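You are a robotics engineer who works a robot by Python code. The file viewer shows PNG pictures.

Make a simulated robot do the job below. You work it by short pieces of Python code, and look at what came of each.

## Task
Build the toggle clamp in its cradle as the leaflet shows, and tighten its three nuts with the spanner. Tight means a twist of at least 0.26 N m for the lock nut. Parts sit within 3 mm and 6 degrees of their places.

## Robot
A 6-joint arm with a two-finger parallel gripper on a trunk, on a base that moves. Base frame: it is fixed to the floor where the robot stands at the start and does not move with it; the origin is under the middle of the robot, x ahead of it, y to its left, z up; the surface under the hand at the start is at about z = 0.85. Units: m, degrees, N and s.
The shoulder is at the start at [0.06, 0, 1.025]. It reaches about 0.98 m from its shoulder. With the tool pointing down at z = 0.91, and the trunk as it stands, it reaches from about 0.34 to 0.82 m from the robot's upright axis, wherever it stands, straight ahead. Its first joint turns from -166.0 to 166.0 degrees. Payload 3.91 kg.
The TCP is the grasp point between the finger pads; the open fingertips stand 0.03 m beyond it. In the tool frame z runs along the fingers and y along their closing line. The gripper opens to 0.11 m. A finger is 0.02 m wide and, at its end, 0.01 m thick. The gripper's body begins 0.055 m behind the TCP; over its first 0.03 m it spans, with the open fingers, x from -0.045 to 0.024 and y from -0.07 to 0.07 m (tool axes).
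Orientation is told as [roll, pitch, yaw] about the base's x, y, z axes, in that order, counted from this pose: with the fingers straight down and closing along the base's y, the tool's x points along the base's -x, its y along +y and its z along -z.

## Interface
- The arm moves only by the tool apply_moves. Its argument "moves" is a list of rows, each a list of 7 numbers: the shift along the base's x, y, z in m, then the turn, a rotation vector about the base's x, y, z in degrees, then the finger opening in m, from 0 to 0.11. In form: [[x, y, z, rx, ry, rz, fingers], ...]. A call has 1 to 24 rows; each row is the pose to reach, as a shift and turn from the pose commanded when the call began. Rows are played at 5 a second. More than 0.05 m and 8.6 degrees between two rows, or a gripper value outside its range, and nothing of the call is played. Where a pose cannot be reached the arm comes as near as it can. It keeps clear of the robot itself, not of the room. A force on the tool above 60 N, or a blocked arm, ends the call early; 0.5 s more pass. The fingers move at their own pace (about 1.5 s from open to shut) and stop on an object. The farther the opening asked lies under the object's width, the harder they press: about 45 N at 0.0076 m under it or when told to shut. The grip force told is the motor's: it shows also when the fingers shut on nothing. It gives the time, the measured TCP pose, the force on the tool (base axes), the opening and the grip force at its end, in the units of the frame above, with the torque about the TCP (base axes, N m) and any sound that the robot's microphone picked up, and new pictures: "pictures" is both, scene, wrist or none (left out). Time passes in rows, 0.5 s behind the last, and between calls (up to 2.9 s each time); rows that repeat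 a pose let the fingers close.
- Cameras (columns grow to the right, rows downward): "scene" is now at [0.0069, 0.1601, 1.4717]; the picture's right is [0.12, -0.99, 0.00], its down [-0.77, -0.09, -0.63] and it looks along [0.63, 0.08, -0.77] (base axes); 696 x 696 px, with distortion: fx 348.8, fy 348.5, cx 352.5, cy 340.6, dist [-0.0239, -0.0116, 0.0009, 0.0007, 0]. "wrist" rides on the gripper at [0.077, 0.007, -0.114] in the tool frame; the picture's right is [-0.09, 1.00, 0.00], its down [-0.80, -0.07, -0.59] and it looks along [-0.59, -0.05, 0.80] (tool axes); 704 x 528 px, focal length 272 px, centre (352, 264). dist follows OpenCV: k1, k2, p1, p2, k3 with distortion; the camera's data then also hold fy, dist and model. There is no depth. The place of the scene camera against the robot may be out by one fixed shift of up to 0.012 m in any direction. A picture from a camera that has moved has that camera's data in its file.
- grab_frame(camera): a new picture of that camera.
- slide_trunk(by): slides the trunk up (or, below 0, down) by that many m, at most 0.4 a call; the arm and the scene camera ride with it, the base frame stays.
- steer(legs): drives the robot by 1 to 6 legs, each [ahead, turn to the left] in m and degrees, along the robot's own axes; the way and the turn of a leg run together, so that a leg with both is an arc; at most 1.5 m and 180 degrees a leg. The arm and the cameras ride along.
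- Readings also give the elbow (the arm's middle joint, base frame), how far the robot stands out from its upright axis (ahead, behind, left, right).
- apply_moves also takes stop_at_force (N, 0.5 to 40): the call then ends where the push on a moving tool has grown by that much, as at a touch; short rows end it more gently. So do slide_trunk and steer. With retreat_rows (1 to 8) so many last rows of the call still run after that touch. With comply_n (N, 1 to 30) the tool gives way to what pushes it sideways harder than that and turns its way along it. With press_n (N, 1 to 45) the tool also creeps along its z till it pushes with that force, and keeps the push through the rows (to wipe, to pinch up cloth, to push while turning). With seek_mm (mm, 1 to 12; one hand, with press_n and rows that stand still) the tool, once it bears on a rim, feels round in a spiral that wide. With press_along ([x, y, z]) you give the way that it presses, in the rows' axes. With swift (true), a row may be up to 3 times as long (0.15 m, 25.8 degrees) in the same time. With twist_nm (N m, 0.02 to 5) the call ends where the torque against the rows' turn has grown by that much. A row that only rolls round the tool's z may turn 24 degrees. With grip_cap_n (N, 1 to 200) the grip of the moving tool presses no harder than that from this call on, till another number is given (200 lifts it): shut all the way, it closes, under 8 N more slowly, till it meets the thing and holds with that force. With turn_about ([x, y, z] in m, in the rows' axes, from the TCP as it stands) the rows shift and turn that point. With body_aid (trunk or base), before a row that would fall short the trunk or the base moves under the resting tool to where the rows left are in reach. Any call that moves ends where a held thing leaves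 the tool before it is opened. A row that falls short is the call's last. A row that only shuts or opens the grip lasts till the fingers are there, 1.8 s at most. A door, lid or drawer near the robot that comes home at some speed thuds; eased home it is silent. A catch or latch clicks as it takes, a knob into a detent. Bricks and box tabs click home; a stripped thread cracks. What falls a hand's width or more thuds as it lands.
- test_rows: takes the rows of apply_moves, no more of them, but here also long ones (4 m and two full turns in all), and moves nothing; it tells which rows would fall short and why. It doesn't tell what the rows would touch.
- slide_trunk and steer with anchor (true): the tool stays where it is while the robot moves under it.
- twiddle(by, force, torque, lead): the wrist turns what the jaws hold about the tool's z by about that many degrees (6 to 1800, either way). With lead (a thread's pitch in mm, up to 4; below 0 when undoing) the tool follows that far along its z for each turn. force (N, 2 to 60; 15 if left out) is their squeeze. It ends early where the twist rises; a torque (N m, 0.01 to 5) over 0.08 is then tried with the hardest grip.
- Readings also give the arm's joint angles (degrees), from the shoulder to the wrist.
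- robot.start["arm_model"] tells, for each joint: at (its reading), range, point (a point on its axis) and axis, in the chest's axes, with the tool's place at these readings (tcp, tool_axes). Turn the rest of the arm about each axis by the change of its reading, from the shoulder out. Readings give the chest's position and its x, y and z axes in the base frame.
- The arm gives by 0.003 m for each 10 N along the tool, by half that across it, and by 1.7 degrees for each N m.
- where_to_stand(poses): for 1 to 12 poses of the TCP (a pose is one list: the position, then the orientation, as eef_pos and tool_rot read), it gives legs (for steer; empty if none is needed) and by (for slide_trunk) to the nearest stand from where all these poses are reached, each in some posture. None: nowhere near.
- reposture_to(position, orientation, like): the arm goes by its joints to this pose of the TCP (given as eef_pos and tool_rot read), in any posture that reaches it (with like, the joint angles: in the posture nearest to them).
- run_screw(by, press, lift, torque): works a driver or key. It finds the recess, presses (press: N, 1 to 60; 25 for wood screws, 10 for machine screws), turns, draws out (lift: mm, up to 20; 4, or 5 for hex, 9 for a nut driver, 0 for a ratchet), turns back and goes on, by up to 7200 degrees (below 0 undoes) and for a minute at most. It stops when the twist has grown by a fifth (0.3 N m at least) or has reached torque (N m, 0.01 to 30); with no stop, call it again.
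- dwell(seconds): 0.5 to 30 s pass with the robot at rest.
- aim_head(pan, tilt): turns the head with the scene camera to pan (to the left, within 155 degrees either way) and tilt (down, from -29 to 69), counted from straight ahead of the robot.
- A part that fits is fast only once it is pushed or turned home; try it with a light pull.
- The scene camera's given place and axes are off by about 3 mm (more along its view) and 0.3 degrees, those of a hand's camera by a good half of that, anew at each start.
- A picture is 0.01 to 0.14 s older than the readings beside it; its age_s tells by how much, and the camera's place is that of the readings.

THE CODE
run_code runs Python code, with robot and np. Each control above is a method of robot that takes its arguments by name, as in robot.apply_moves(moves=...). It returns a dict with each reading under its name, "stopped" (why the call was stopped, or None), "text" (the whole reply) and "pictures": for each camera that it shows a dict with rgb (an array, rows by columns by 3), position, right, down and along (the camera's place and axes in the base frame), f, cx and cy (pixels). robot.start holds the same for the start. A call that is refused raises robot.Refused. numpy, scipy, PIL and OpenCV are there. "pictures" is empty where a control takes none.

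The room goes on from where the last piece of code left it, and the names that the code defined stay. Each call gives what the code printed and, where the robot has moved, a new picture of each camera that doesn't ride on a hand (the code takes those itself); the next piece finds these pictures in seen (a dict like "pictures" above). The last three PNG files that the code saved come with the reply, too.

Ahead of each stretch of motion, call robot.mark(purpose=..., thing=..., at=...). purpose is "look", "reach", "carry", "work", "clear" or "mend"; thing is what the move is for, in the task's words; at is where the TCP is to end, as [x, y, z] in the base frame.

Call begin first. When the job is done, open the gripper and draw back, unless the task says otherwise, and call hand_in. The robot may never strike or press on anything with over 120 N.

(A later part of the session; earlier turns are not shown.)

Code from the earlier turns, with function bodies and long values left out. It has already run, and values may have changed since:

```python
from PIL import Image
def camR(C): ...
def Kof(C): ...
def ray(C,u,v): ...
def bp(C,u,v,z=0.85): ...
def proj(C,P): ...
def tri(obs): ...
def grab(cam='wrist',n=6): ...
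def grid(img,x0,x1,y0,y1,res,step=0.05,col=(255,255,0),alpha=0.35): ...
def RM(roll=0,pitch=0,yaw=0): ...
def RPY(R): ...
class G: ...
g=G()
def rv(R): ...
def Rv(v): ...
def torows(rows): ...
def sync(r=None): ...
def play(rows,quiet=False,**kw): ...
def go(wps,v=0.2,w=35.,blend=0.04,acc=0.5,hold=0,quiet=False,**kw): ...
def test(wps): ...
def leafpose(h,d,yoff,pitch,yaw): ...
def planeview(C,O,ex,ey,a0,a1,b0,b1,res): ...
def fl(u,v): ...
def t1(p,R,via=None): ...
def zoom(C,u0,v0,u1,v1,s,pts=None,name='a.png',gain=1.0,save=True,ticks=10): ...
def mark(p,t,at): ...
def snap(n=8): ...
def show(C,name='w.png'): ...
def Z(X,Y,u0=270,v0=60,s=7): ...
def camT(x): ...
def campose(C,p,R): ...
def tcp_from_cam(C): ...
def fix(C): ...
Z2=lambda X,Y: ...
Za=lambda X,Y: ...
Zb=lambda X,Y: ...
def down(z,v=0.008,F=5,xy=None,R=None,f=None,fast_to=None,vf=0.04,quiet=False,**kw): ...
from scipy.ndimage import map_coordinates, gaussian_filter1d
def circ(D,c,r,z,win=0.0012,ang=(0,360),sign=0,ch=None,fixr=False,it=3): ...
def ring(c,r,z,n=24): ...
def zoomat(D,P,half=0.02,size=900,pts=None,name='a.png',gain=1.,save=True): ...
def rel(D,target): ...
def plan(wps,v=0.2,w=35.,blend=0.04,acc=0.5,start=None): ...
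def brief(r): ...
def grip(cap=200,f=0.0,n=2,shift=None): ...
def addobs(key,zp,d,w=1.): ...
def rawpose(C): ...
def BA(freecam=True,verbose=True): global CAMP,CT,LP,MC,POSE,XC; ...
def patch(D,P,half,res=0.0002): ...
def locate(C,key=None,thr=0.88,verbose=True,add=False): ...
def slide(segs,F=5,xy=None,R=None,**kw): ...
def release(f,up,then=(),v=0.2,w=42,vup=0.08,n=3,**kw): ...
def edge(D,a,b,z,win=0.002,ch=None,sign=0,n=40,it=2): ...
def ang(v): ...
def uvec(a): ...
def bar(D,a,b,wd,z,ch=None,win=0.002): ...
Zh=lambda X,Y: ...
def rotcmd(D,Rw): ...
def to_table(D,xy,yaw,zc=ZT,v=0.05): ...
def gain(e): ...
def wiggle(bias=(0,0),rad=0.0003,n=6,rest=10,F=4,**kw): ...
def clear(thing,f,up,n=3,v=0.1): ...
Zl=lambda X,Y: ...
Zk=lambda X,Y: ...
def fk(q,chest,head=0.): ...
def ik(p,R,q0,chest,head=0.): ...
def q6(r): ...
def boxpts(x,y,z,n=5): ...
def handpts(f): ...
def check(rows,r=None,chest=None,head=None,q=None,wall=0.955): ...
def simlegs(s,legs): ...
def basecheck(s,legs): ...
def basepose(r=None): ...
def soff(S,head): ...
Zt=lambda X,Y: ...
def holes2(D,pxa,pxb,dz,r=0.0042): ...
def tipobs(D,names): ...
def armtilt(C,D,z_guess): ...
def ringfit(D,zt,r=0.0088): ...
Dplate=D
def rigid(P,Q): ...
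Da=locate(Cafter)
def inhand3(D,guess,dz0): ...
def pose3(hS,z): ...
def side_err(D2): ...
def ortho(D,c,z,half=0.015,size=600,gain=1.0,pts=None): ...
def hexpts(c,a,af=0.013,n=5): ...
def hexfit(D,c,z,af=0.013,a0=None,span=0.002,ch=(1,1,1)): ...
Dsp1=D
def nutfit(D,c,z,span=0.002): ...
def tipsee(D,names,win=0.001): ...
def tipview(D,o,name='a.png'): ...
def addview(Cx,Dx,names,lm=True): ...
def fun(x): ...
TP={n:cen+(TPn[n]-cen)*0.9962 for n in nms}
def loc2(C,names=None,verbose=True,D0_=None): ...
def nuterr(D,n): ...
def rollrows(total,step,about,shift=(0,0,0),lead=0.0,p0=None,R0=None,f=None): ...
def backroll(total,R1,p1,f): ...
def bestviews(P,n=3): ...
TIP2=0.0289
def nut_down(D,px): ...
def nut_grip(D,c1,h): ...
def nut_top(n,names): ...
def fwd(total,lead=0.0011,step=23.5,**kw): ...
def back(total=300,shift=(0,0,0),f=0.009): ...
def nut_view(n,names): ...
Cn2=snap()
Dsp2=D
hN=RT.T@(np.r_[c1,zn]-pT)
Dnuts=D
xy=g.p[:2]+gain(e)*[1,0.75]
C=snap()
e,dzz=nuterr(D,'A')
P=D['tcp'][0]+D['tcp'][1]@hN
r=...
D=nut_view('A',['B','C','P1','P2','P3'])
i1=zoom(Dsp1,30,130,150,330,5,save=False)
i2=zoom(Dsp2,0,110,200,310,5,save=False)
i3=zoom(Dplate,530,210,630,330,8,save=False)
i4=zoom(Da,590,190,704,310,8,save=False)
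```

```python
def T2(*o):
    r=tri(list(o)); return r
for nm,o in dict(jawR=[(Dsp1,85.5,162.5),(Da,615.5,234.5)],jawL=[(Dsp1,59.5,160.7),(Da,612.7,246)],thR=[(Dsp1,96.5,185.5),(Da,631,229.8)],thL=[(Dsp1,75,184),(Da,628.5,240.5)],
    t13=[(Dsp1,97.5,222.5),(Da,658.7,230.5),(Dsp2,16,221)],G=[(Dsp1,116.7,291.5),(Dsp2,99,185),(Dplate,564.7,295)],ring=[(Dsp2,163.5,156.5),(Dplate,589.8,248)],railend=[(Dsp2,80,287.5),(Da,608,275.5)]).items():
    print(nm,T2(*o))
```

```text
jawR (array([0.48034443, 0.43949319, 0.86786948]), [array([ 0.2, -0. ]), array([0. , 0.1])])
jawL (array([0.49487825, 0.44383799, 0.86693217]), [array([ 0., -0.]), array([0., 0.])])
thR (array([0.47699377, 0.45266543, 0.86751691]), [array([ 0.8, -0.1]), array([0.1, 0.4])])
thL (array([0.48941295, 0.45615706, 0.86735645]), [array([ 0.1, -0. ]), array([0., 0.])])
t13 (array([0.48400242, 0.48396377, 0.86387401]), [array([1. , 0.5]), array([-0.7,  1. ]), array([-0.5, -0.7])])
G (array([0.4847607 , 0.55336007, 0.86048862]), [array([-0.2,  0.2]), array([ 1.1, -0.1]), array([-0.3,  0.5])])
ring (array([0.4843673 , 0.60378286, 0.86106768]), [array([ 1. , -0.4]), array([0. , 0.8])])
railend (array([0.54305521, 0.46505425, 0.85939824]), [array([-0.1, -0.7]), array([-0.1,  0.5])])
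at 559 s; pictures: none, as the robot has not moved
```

```python
Rsp=Rv([-2.8,0,0])@RM(0,0,90); psp=np.array([0.4845,0.500,0.861])-Rsp[:,2]*(TIP2-0.0032)
hov=psp-Rsp[:,2]*0.032; print(psp,hov)
p=g.p+[0,0,0.0003]; st=(p+[0,0,0.035],g.R,0.026)
path=[([0.41,0.33,0.99],RM(0,0,-60),0.034),([0.45,0.42,0.98],RM(0,0,15),None),(hov+[0,-0.005,0.02],Rv([-2.8,0,0])@RM(0,0,80),None),(hov,Rsp,None)]
rows=plan(path,v=0.15,w=42,start=st); check(rows); print(len(rows))
check([(psp,Rsp,0.034)],q=np.array([-42,20,110,0,50,-48.]))
```

```text
[0.4845     0.50125544 0.88666932] [0.4845     0.50281863 0.91863111]
{'-ikerr': (-0.0, 29), 'elbow': (100.069, 28), '-elbow': (-134.939, 0), 'upper': (0.463, 29), 'wall': (0.394, 26), 'fore': (0.188, 29), 'wrist': (0.145, 29), 'fing': (0.089, 29), 'body': (0.101, 29), 'z body': (0.121, 29), 'cam': (0.163, 29), 'z cam': (0.171, 29)} q [-43.  29. 100.  -3.  53. -46.]
30
{'-ikerr': (-0.0, 0), 'elbow': (101.751, 0), '-elbow': (-101.751, 0), 'upper': (0.451, 0), 'wall': (0.4, 0), 'fore': (0.171, 0), 'wrist': (0.129, 0), 'fing': (0.081, 0), 'body': (0.085, 0), 'z body': (0.089, 0), 'cam': (0.147, 0), 'z cam': (0.139, 0)} q [-43.  31. 102.  -3.  49. -46.]
at 559 s; pictures: none, as the robot has not moved
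```

```python
mark('clear','nut',p+[0,0,0.035])
r=play([(p,g.R,0.026)]*1+plan([(p+[0,0,0.035],None,None)],v=0.1,start=(p,g.R,0.026),acc=0.3),quiet=True)
Cn3=snap(); show(Cn3,'w0.png')
mark('reach','spanner',hov)
r=go(path,v=0.15,w=42,hold=1); print(r['joint angles'])
sync(); C=snap(); D=fix(C); show(C)
```

```text
t 567.7 pos [0.4842, 0.504, 0.9176] rot [-0.1, 2.9, 90.3] F [0.6, 1.0, 0.0] T [0.03, -0.02, 0.04] gap 0.0342 gf 0.2 stop 
[-43.5, 28.5, 0.0, 100.2, -2.8, 53.2, -45.6]
at 568 s; pictures: scene, w0.png, w.png
```

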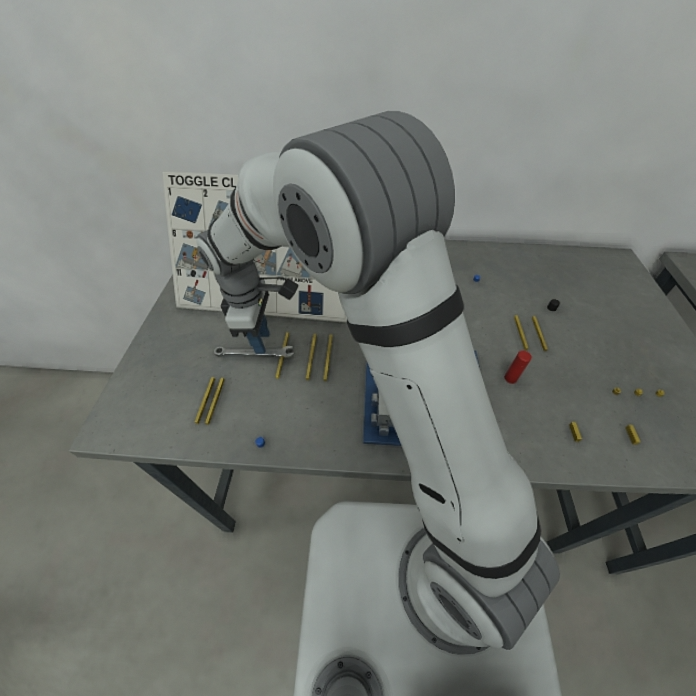

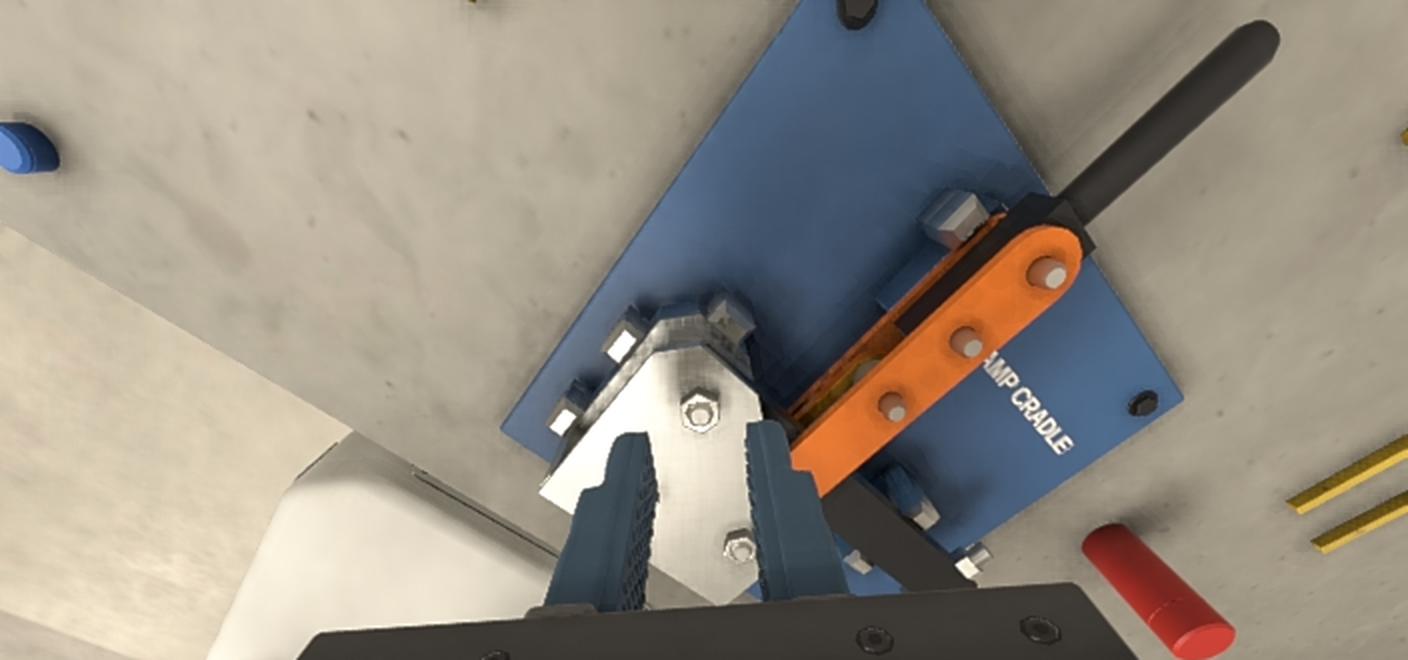

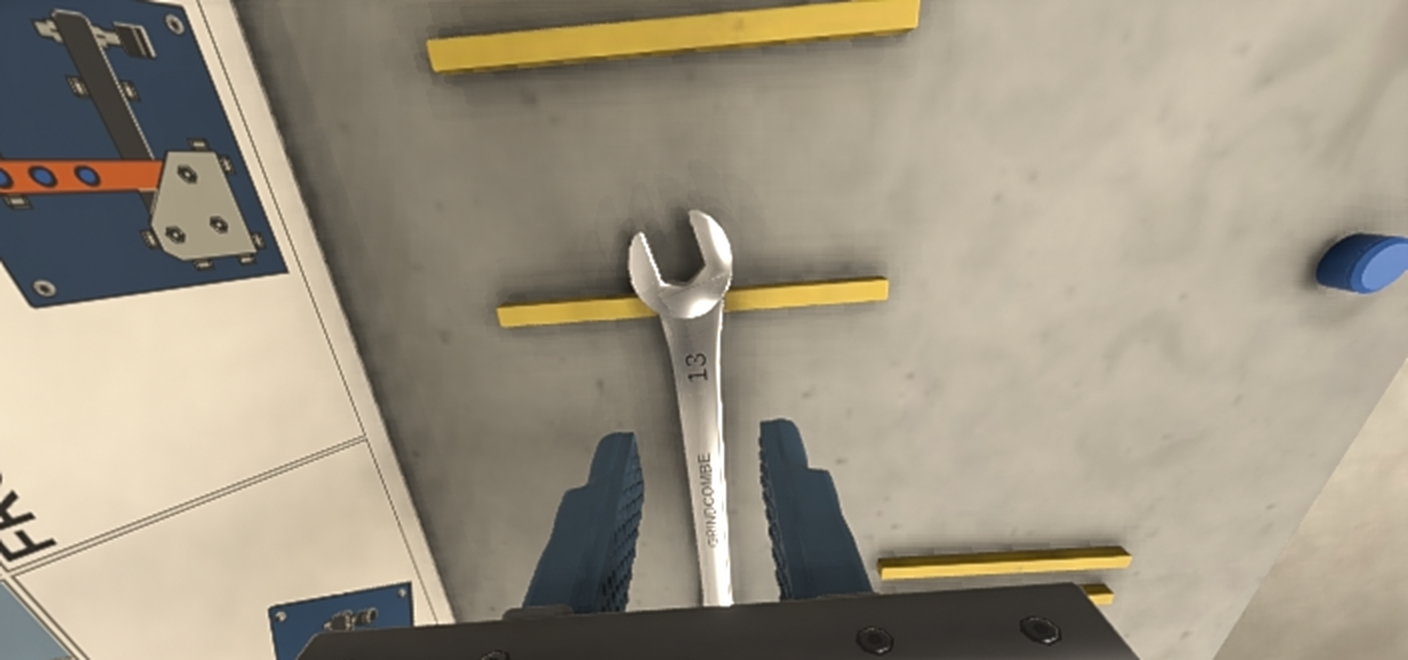

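```python
Dsp3=D; print(D['tcp'][0],RPY(D['tcp'][1]))
i1=zoom(D,305,95,385,205,9,save=False,ticks=5); i2=zoom(D,325,195,385,305,9,save=False,ticks=5); Image.fromarray(np.hstack([i1,i2])).save('a.png')
```

```text
[0.48446748 0.50357384 0.91778678] [-0.11260853  2.93188678 90.27424362]
at 568 s; pictures: a.png
```

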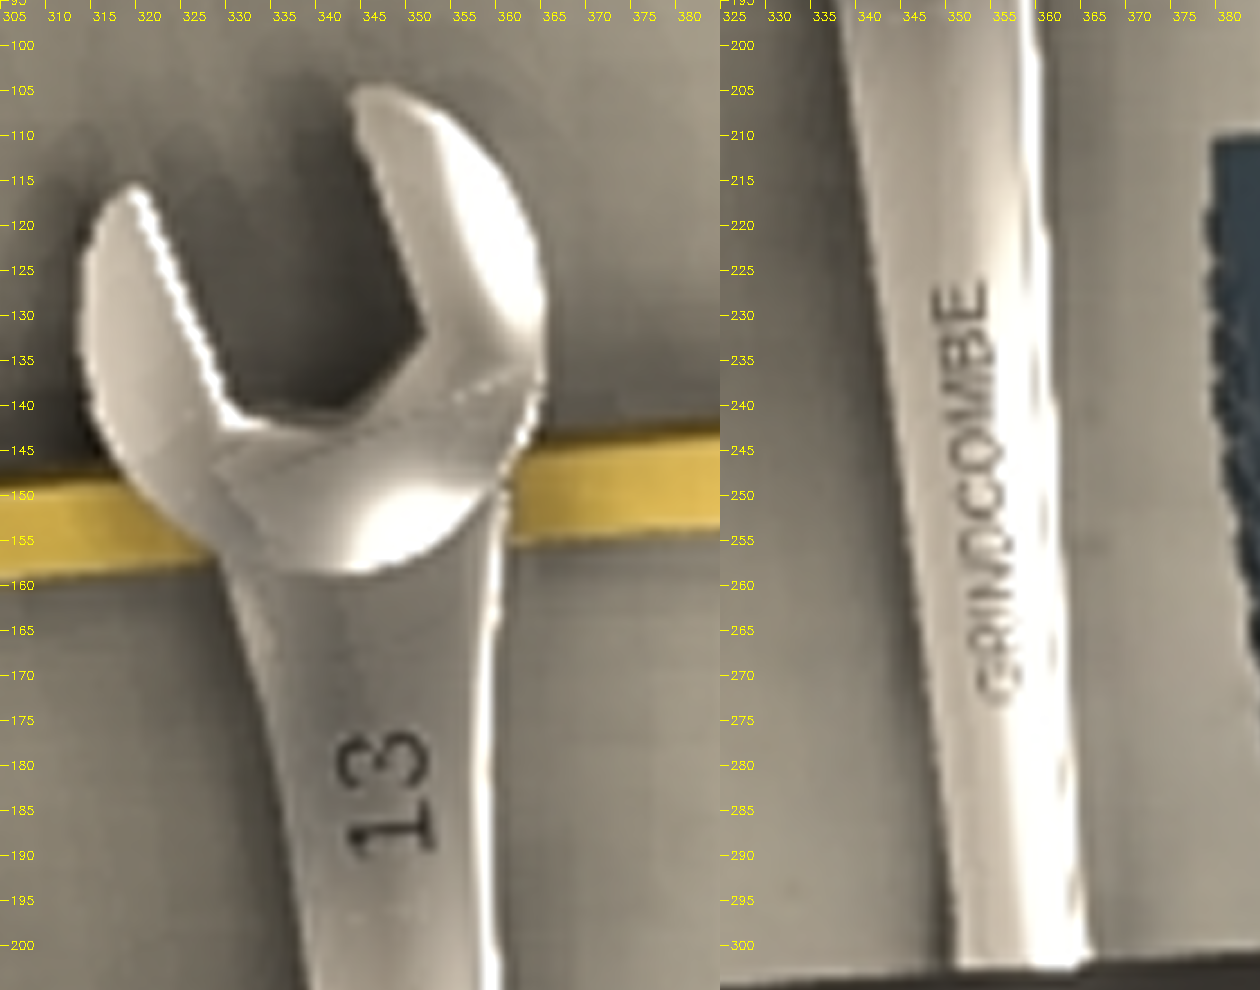

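```python
SPT={}
for nm,o in dict(jawR=[(Dsp1,85.5,162.5),(Da,615.5,234.5),(D,344,105.7)],jawL=[(Dsp1,59.5,160.7),(Da,612.7,246),(D,320.3,116)],thR=[(Dsp1,96.5,185.5),(Da,631,229.8),(D,352.7,132.7)],thL=[(Dsp1,75,184),(Da,628.5,240.5),(D,330.3,141.3)],bot=[(Dsp1,88.5,189.5),(D,343,142.7)],
    t13=[(Dsp1,97.5,222.5),(Da,658.7,230.5),(Dsp2,16,221),(D,348,183.3)],G=[(Dsp1,116.7,291.5),(Dsp2,99,185),(Dplate,564.7,295),(D,356,271)],E=[(Dsp1,106.8,258.5),(Dsp2,53,205),(D,351.7,228.7)]).items():
    P,res=tri(o); SPT[nm]=P; print(nm,P.round(4),[list(x) for x in res])
Dt=campose(D,np.zeros(3),RM(0,0,0))
pT,RT=D['tcp']
tl=lambda P:RM(0,0,0)@(RT.T@(P-pT))
for k,P in SPT.items(): print(k,(tl(P)*1000).round(1))
zs=tl(SPT['E'])[2]-0.002
a2,b2,w1,w2=bar(Dt,[-0.012,0],[0.045,0],0.014,zs,win=0.003); print(a2,b2,w1,w2,ang(b2-a2))
a2,b2,w1,w2=bar(Dt,[-0.012,0],[0.012,0],0.014,zs,win=0.003); print(a2,b2,w1,w2,ang(b2-a2))
Image.fromarray(ortho(Dt,[0,0],zs,0.07,1000)).save('a.png')
```

```text
jawR [0.4818 0.4408 0.8661] [[np.float64(0.1), np.float64(0.4)], [np.float64(-0.6), np.float64(0.4)], [np.float64(0.7), np.float64(0.2)]]
jawL [0.4955 0.4445 0.8662] [[np.float64(0.1), np.float64(0.3)], [np.float64(-0.2), np.float64(0.1)], [np.float64(0.1), np.float64(-0.1)]]
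thR [0.4785 0.4543 0.8656] [[np.float64(0.9), np.float64(0.5)], [np.float64(-0.4), np.float64(0.6)], [np.float64(0.3), np.float64(-0.0)]]
thL [0.4914 0.458  0.8651] [[np.float64(-0.0), np.float64(0.4)], [np.float64(-0.8), np.float64(0.4)], [np.float64(0.9), np.float64(0.3)]]
bot [0.4847 0.4592 0.8648] [[np.float64(0.0), np.float64(0.0)], [np.float64(-0.0), np.float64(-0.0)]]
t13 [0.484  0.4837 0.8639] [[np.float64(1.0), np.float64(0.1)], [np.float64(-1.0), np.float64(0.9)], [np.float64(-0.8), np.float64(-0.6)], [np.float64(0.1), np.float64(0.7)]]
G [0.4846 0.5534 0.8606] [[np.float64(-0.0), np.float64(0.3)], [np.float64(0.8), np.float64(-0.3)], [np.float64(-0.4), np.float64(0.5)], [np.float64(-0.4), np.float64(-0.1)]]
E [0.4845 0.5158 0.8627] [[np.float64(0.3), np.float64(-0.2)], [np.float64(-0.2), np.float64(0.1)], [np.float64(-0.1), np.float64(0.3)]]
jawR [-60.    3.  -54.8]
jawL [-56.5 -10.7 -54.6]
thR [-46.5   6.4 -54.6]
thL [-42.8  -6.6 -54.9]
bot [-41.6   0.1 -55.2]
t13 [-17.1   0.7 -54.9]
G [ 52.7  -0.3 -54.6]
E [ 15.1  -0.  -54.4]
[-0.012       0.00044824] [4.50000000e-02 3.64303313e-05] 0.014259158141596277 0.01251091281087579 -0.41393852089055483
[-0.012      0.0004082] [0.012      0.00025563] 0.014368528064170846 0.013403748249073724 -0.36423043745796446
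at 568 s; pictures: a.png
```

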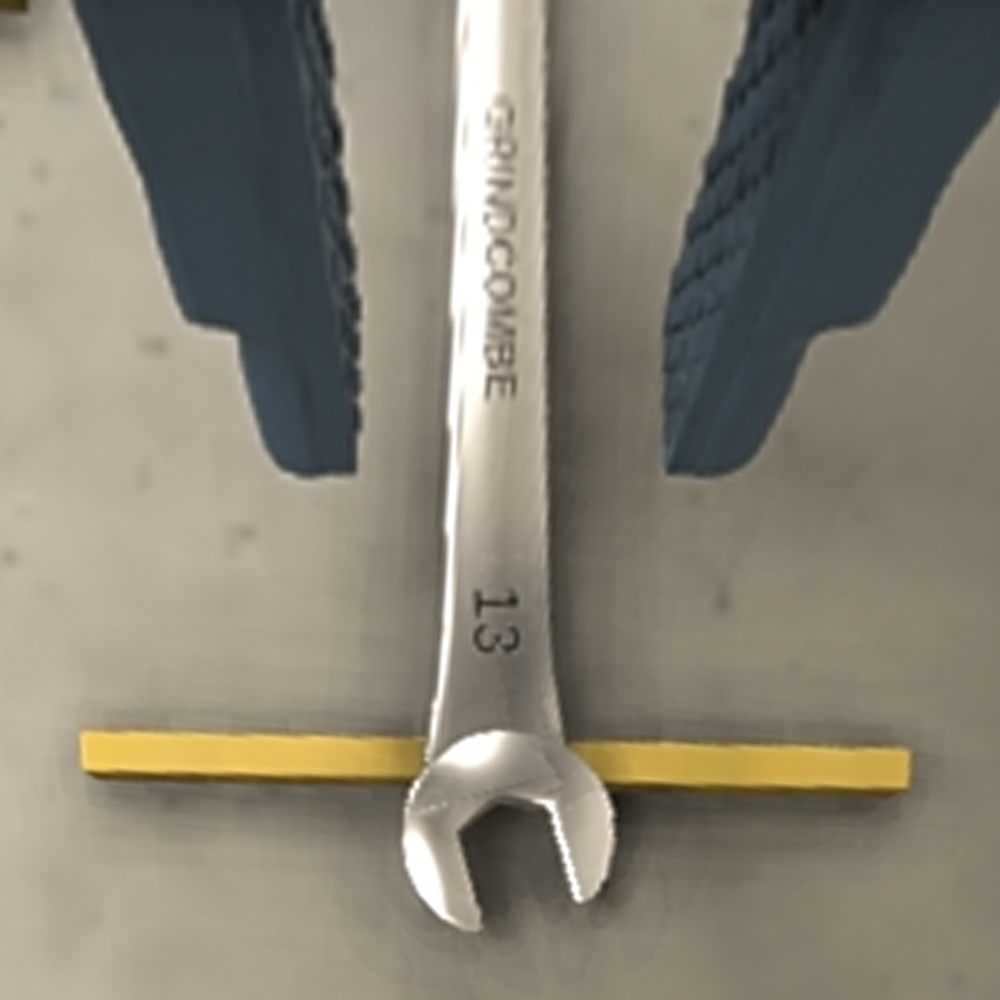

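```python
pT,RT=D['tcp']
tgt=pT+RT@np.array([-0.006,0.0003,0.0316]); Rn=Rv([0,0,-0.4])@g.R
mark('reach','spanner',tgt)
r=go([(rel(D,tgt),Rn,None)],v=0.05,acc=0.3,hold=1)
C=snap(); D=fix(C); pT,RT=D['tcp']; print(pT,RPY(RT),(RT.T@(tgt-pT)*1000).round(2))
for k,P in SPT.items(): print(k,(RT.T@(P-pT)*1000).round(1),end=' ')
zoom(D,290,90,420,300,5,pts=proj(D,np.array(list(SPT.values()))))
```

```text
t 569.1 pos [0.4822, 0.5083, 0.8869] rot [-0.2, 2.9, 90.1] F [0.3, -0.8, 0.1] T [-0.01, 0.0, -0.02] gap 0.0342 gf 0.0 stop 
[0.4830087  0.507554   0.88674131] [-0.1373767   2.96312315 90.10289939] [-0.43 -1.2   0.8 ]
jawR [65.6  1.3 24.1] jawL [ 62.  -12.3  23.8] thR [52.1  4.7 23.8] thL [48.4 -8.3 24.1] bot [47.2 -1.5 24.4] t13 [22.7 -0.9 24.1] G [-47.2  -1.6  23.8] E [-9.5 -1.5 23.6]
at 569 s; pictures: scene, a.png
```

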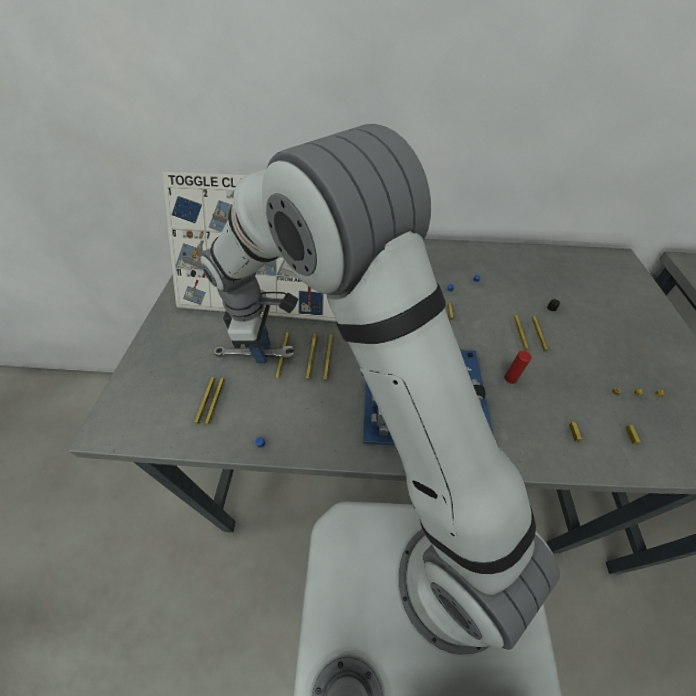

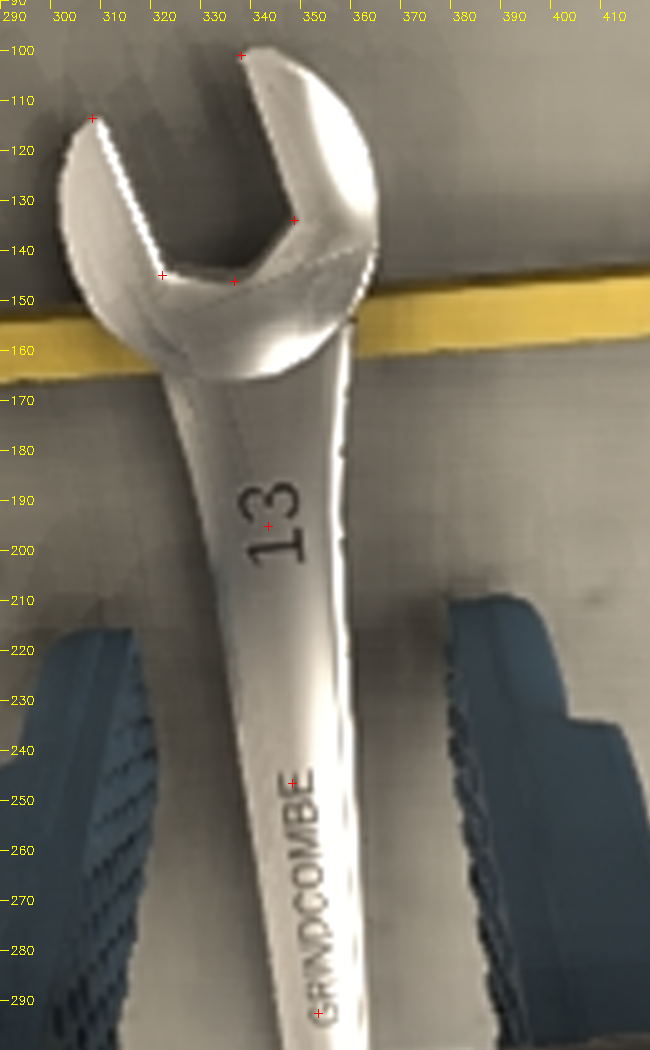

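```python
r=grip(200,0.0,2,RT@np.array([0,-0.0008,0.0004]))
assert 0.010<r['finger_gap']<0.015
C=snap(); D=fix(C); pT,RT=D['tcp']; SPHOME=(pT.copy(),RT.copy()); print(pT,RPY(RT))
zj=float(np.mean([(RT.T@(P-pT))[2] for P in SPT.values()])); print('top in tool',zj)
def jawfit(C,J=None,view=True):
    """jaw centre (where the nut's axis goes), axis angle against tool x, gap; tool frame"""
    Dt=campose(C,np.zeros(3),np.diag([1.,1,1])); c,al=(np.array([0.0545,-0.0012]),-15.) if J is None else J[:2]
    u=uvec(al)[:2]; n=np.array([-u[1],u[0]])
    e1=edge(Dt,c+n*0.0067-u*0.002,c+n*0.0067+u*0.008,zj,win=0.0018,ch=(1,1,1),sign=1); e2=edge(Dt,c-n*0.0067-u*0.002,c-n*0.0067+u*0.008,zj,win=0.0018,ch=(1,1,1),sign=-1)
    a1,a2=ang(e1[1]-e1[0]),ang(e2[1]-e2[0]); al=(a1+a2)/2; u=uvec(al)[:2]; n=np.array([-u[1],u[0]]); m=(e1[0]+e1[1]+e2[0]+e2[1])/4; gp=((e1[0]+e1[1])-(e2[0]+e2[1]))@n/2
    c=m-u*0.003; ds=[]
    for sg in(1,-1):
        nn=uvec(al+180+30*sg)[:2]; tt=np.array([nn[1],-nn[0]]); e=edge(Dt,c+nn*0.0066-tt*0.002,c+nn*0.0066+tt*0.002,zj,win=0.0018,ch=(1,1,1),sign=1); ds.append(((e[0]+e[1])/2-c)@nn)
    c=c-u*(np.mean(ds)-0.0065)/np.cos(np.pi/6)
    print('jaw',(c*1000).round(2),'angle',round(a1,1),round(a2,1),'gap',round(gp*1000,2),'throat',np.round(np.array(ds)*1000,2))
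    if view: zoomat(Dt,[*c,zj],0.02,800,pts=np.c_[hexpts(c,al+90),np.full(30,zj)])
    return c,al,gp
J=jawfit(C)
D3=loc2(Cn3,['A','B','P1','P2','P3']); ims=[]; HA={}
for n,Dx in(('A',D3),('B',Dnuts),('C',Dnuts),('B',loc2(Cn2,verbose=False)),('C',loc2(Cn2,verbose=False))):
    c2,a=hexfit(Dx,TP[n],0.9236,span=0.0005); print(n,((c2-TP[n][:2])*1000).round(2),round(a,1)); HA.setdefault(n,[]).append(a); ims.append(ortho(Dx,c2,0.9236,0.011,360,pts=hexpts(c2,a)))
Image.fromarray(np.hstack(ims)).save('b.png')
```

```text
t 570.3 pos [0.4839, 0.5069, 0.8873] rot [-0.1, 2.9, 89.6] F [-0.1, 0.1, 0.0] T [0.03, -0.02, -0.05] gap 0.0134 gf 45.1 stop 
[0.48473475 0.50734846 0.88704338] [-0.10373542  2.92614918 89.61532431]
top in tool 0.0242274194242125
jaw [53.77 -2.22] angle -16.0 -16.3 gap 13.27 throat [6.94 6.83]
loc2 ['A', 'B', 'P1', 'P2', 'P3'] res px [0.22 0.21 0.09 0.05 0.09] shift [-0.41 -1.16  0.23] tcp [0.38419 0.23996 0.98231] [   0.23   -0.21 -134.84]
A [-0.15  0.46] 12.5
B [-0.4  -0.43] 2.1
C [0.48 0.3 ] 32.2
B [-0.59  0.38] 58.3
C [ 0.15 -0.53] 34.6
at 570 s; pictures: scene, a.png, b.png
```

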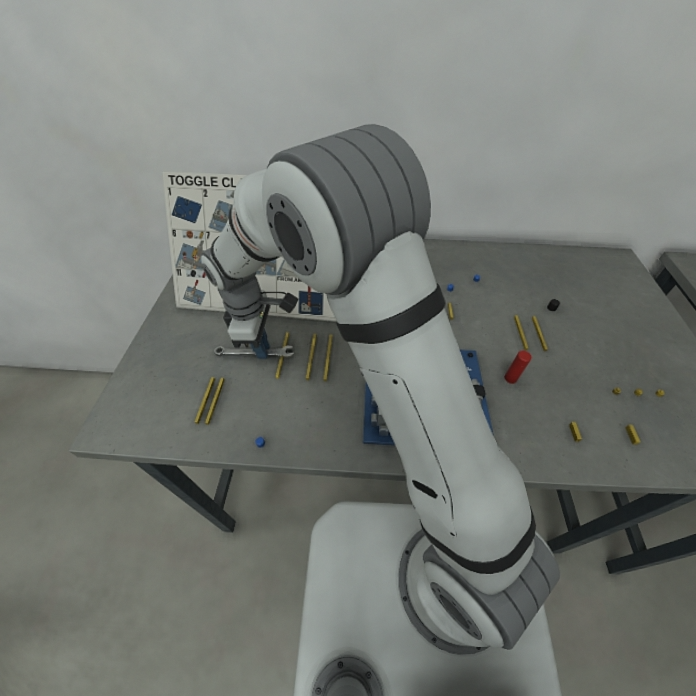

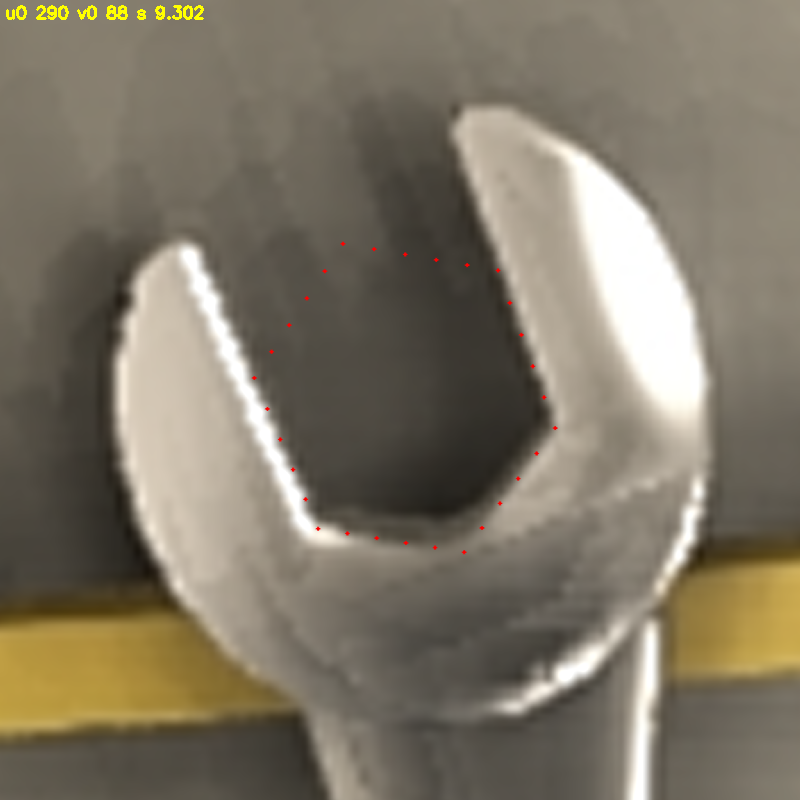

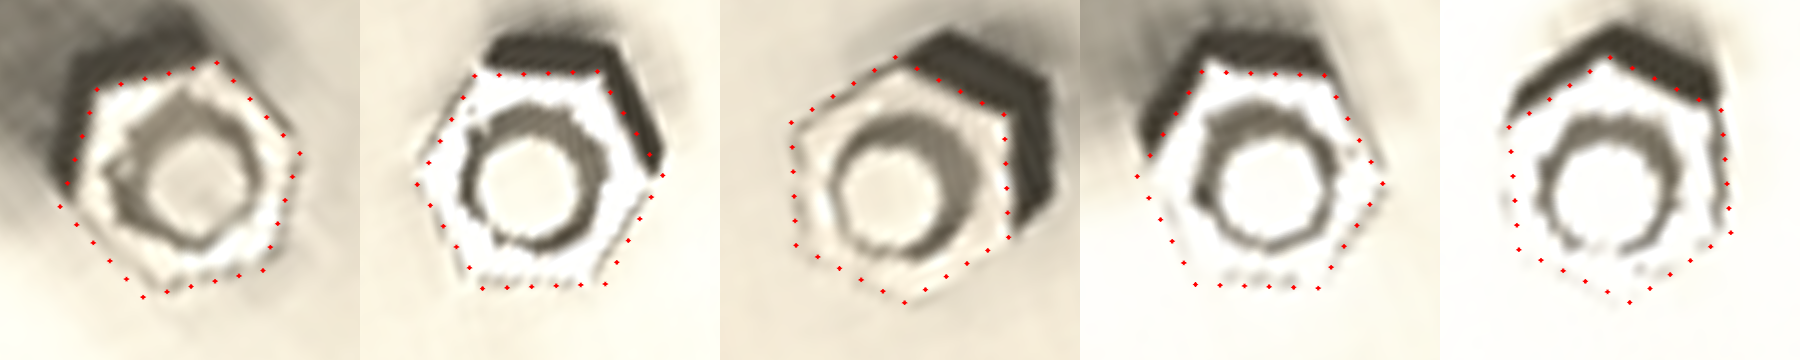

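```python
ZW=0.917+0.0010+zj+0.0055
def sp_pose(n,a,yaw_near,backoff=0.016,dz=0.0):
    c,al=J[:2]; y=a-(180-al+90); y+=60*round((yaw_near-y)/60); R=RM(0,0,y); u=R@uvec(al)[:3] if len(uvec(al))==3 else R@np.r_[uvec(al),0]
    p=TP[n]-R@np.r_[c,0]-u*backoff; p[2]=ZW+dz; return p,R,u,y
p,Rt,u,y=sp_pose('A',13,90,dz=0.010); print(p,y,u)
path=[(g.p+[0,0,0.05],None,None),([0.45,0.44,0.985],Rt,None),(p+[0.005,0.02,0.025],None,None),(p,None,None)]
rows=plan(path,v=[0.12,0.2,0.2,0.08]); check(rows)
mark('carry','spanner',p-[0,0,0.01])
r=play(rows+[rows[-1]]*2); print(r['joint angles'])
C=snap(); D=loc2(C); show(C); J=jawfit(C,J)
```

```text
[0.38104177 0.30895859 0.95772742] 86.84925108491524 [ 0.22495105 -0.97437006  0.        ]
{'-ikerr': (-0.0, 12), 'elbow': (99.864, 2), '-elbow': (-133.661, 12), 'upper': (0.45, 0), 'wall': (0.4, 0), 'fore': (0.173, 0), 'wrist': (0.131, 0), 'fing': (0.098, 0), 'body': (0.087, 0), 'z body': (0.092, 0), 'cam': (0.149, 0), 'z cam': (0.142, 0)} q [-29.   0. 134.  -0.  46. -58.]
t 573.6 pos [0.381, 0.3073, 0.9594] rot [0.1, -0.1, 86.8] F [-0.5, 0.4, -0.7] T [-0.02, 0.01, -0.02] gap 0.0134 gf 44.8 stop 
    mean force: [0.27, -0.06, -0.6]
[-29.2, -0.3, 0.0, 133.7, 0.1, 46.6, -58.3]
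loc2 ['A', 'C'] res px [0.54 0.39] shift [-0.9   0.07 -0.48] tcp [0.38072 0.30749 0.95951] [ 9.000e-02 -8.000e-02  8.693e+01]
jaw [53.71 -2.22] angle -15.7 -16.7 gap 13.26 throat [6.64 6.47]
at 574 s; pictures: scene, w.png, a.png
```

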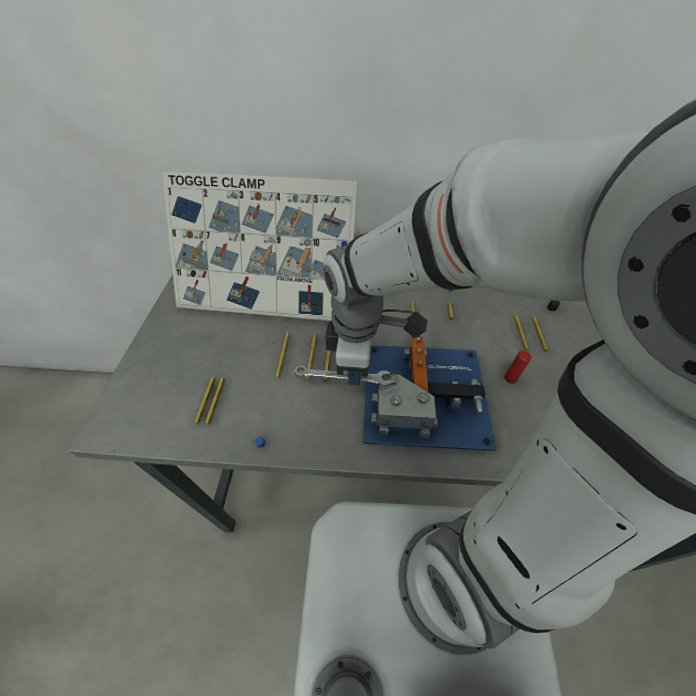

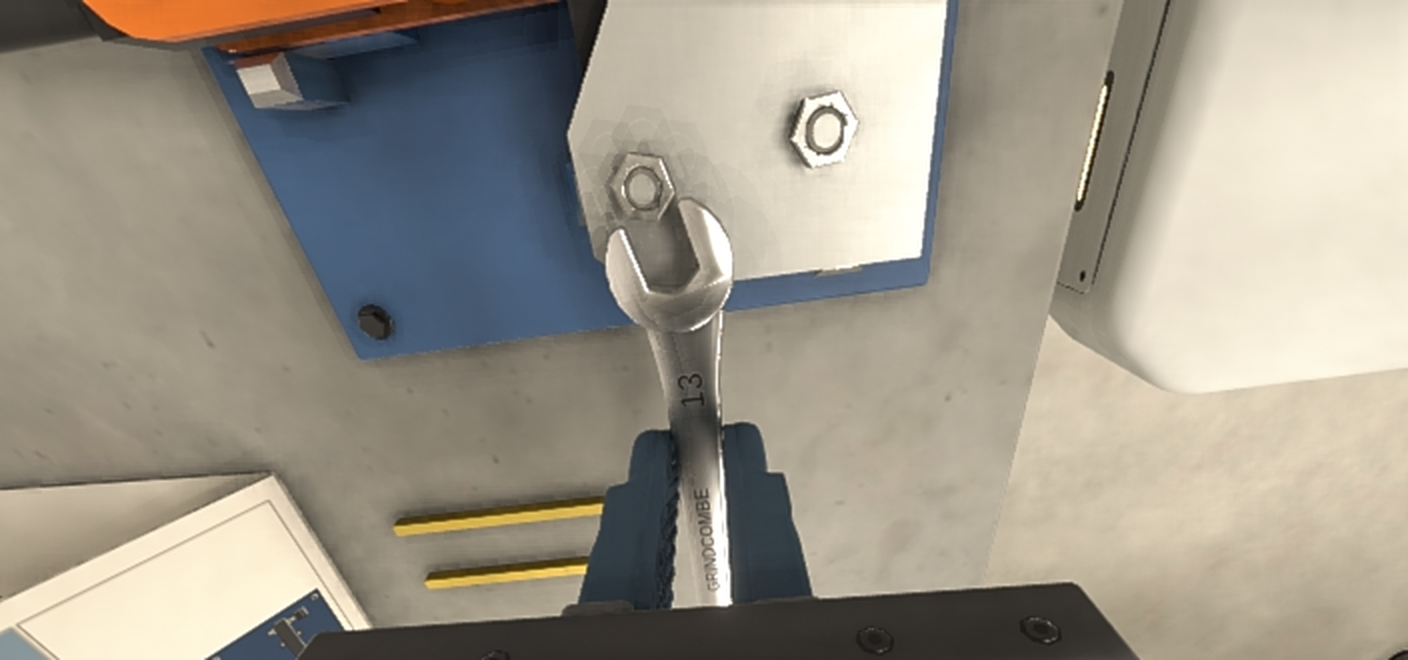

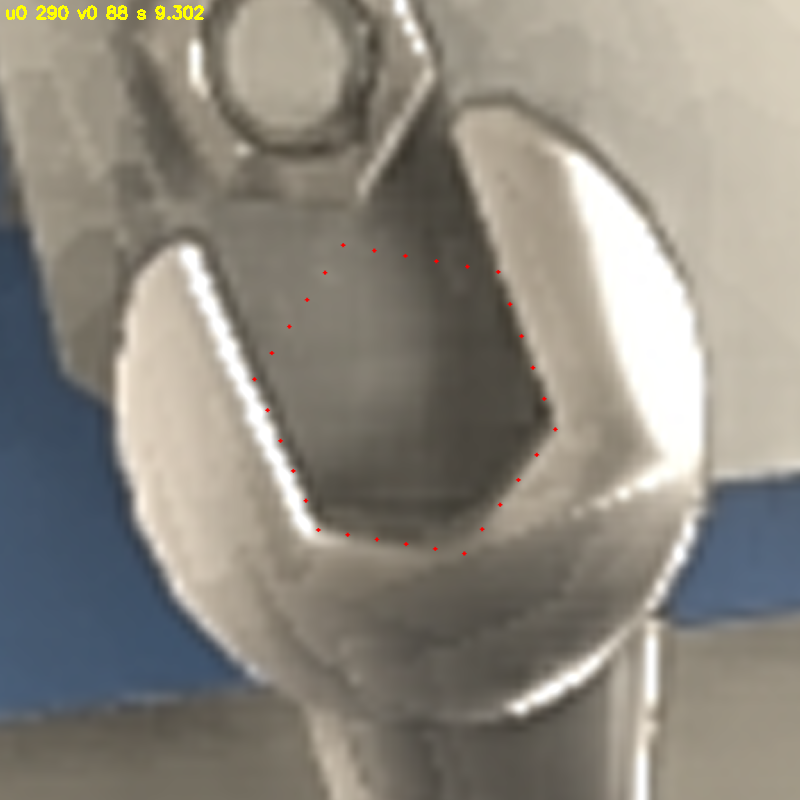

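```python
from scipy.optimize import minimize
def hexfit2(D,c,z,a0):
    img=D['rgb'].astype(float).sum(2); t=np.linspace(-0.0031,0.0031,13); dd=np.array([-0.0007,-0.00035,0,0.00035,0.0007])
    def sc(x):
        s=0
        for k in range(6):
            n=uvec(x[2]+60*k)[:2]; tt=np.array([-n[1],n[0]]); P=(x[:2]/1000+n*0.0065+t[:,None]*tt)[None]+dd[:,None,None]*n
            uv=proj(D,np.c_[P.reshape(-1,2),np.full(P.size//2,z)]); I=map_coordinates(img,[uv[:,1],uv[:,0]],order=1).reshape(5,-1).mean(1)
            s+=np.sqrt(np.abs(np.diff(I)).sum()+1)
        return -s
    c=np.array(c[:2])*1000
    best=min([minimize(sc,[*c,a],method='Nelder-Mead',options=dict(initial_simplex=np.array([*c,a])+np.r_[np.zeros((1,3)),np.diag([.2,.2,2])],xatol=0.01,fatol=0.01)) for a in(a0-3,a0,a0+3)],key=lambda s:s.fun)
    return best.x[:2]/1000,best.x[2]
def nutsee(D,n,a0):
    c,rr,q=circ(D,TP[n],0.003,TP[n][2],win=0.0012,ch=(1,1,1),sign=-1,fixr=True); c,rr,q=circ(D,c,0.003,TP[n][2],win=0.0005,ch=(1,1,1),sign=-1)
    c2,a=hexfit2(D,c,0.9236,a0); print(n,'tip',((c-TP[n][:2])*1000).round(2),round(rr*1000,2),'hex',((c2-TP[n][:2])*1000).round(2),round(a,1))
    return c,c2,a,np.hstack([ortho(D,c2,0.9236,0.011,450,pts=hexpts(c2,a,n=2)),ortho(D,c2,0.9236,0.011,450)])
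cA,hA,aA,i1=nutsee(D,'A',13); cC,hC,aC,i2=nutsee(D,'C',31.5); Image.fromarray(np.hstack([i1,i2])).save('a.png')
```

```text
A tip [-0.01 -0.21] 2.98 hex [ 0.1  -0.46] 15.6
C tip [-0.03  0.14] 3.01 hex [0.03 0.16] 33.1
at 574 s; pictures: a.png
```

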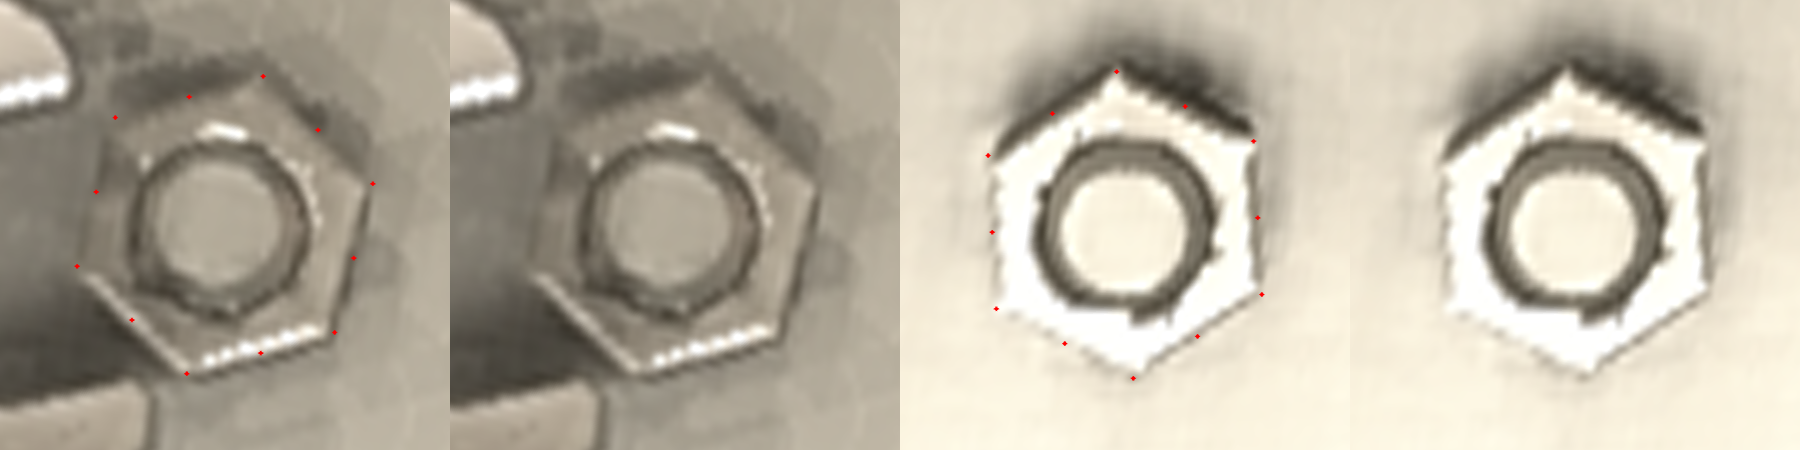

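```python
def sp_err(D,cn,a):
    pT,RT=D['tcp']; c,al=J[:2]; jc=pT+RT@np.r_[c,zj]; u=RT@np.r_[uvec(al)[:2],0]; n=np.array([-u[1],u[0]]); d=cn-jc[:2]
    da=((a-90-ang(u)+30)%60)-30; print('nut ahead %.2f left %.2f mm, angle off %.1f, jaw underside above plate %.2f mm'%(d@u[:2]*1000,d@n*1000,da,(jc[2]-0.0055-0.917)*1000)); return d@u[:2],d@n,da,u,np.r_[n,0]
p,Rt,u,y=sp_pose('A',aA,90,0.015); p[:2]+=cA-TP['A'][:2]
dl=p-D['tcp'][0]; pc=g.p+np.r_[gain(dl[:2]),dl[2]+0.0007]
mark('work','spanner',p+u*0.015)
r=go([(pc,rotcmd(D,Rt),None)],v=0.02,acc=0.2,hold=1,stop_at_force=4)
C=snap(); D=loc2(C); cA,hA,aA,i1=nutsee(D,'A',aA); ah,lf,da,u,n=sp_err(D,cA,aA); zoomat(D,TP['A']-u*0.007,0.022,800)
```

```text
t 574.9 pos [0.381, 0.3079, 0.949] rot [0.3, 0.0, 89.3] F [-0.1, 0.9, -0.8] T [-0.02, -0.02, 0.0] gap 0.0134 gf 44.8 stop 
loc2 ['A', 'C'] res px [0.31 0.32] shift [-1.24 -0.42 -0.91] tcp [0.37923 0.30818 0.94809] [ 2.600e-01 -2.000e-02  8.946e+01]
A tip [ 0.01 -0.11] 2.98 hex [ 0.06 -0.28] 16.5
nut ahead 15.29 left -1.07 mm, angle off 0.9, jaw underside above plate 1.33 mm
at 575 s; pictures: scene, a.png
```

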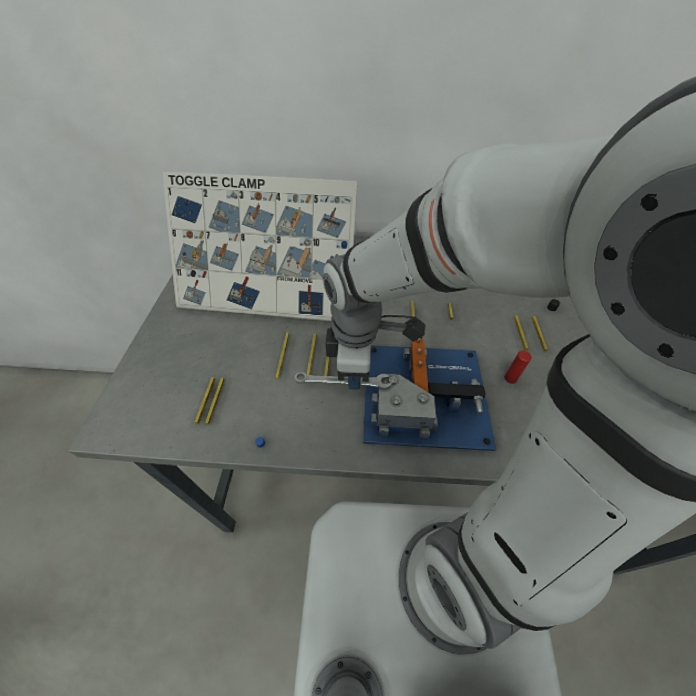

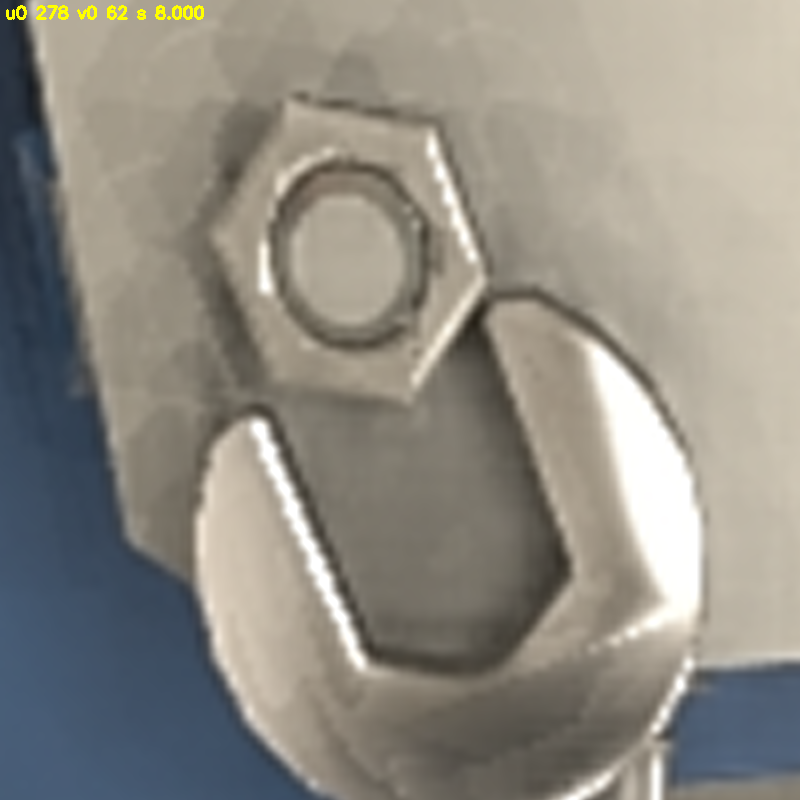

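```python
def sp_slide(ah,lf,da,u,n,F=7,k=0.6,dz=0.0):
    c=np.r_[J[0],0]; Rn=Rv([0,0,da])@g.R; p0=g.p+g.R@c-Rn@c+n*lf*k+[0,0,dz]
    ss=[0.0,0.0006,0.0018,0.0035,0.006,0.0085,0.011,0.013,ah-0.0008]; ss=[s for s in ss[:-1] if s<ah-0.0015]+[ss[-1]]
    return play([(p0+u*s,Rn,g.f) for s in ss]+[(p0+u*ss[-1],Rn,g.f)],stop_at_force=F)
r=sp_slide(ah,lf,da*0.7,u,n)
C=snap(); D=loc2(C); cA,hA,aA,i1=nutsee(D,'A',aA); ah,lf,da,u,n=sp_err(D,cA,aA); zoomat(D,TP['A']-u*0.004,0.022,800)
```

```text
t 577.1 pos [0.3814, 0.2936, 0.9481] rot [0.2, 0.0, 89.7] F [-0.3, 0.6, -1.2] T [-0.01, 0.02, 0.01] gap 0.0134 gf 44.9 stop 
loc2 ['A', 'C'] res px [0.44 0.34] shift [ 0.22  0.12 -0.35] tcp [0.38168 0.2943  0.94757] [1.900e-01 5.000e-02 8.984e+01]
A tip [-0.01 -0.18] 3.0 hex [0.17 0.25] 16.0
nut ahead 1.21 left -0.10 mm, angle off -0.0, jaw underside above plate 0.88 mm
at 577 s; pictures: scene, a.png
```

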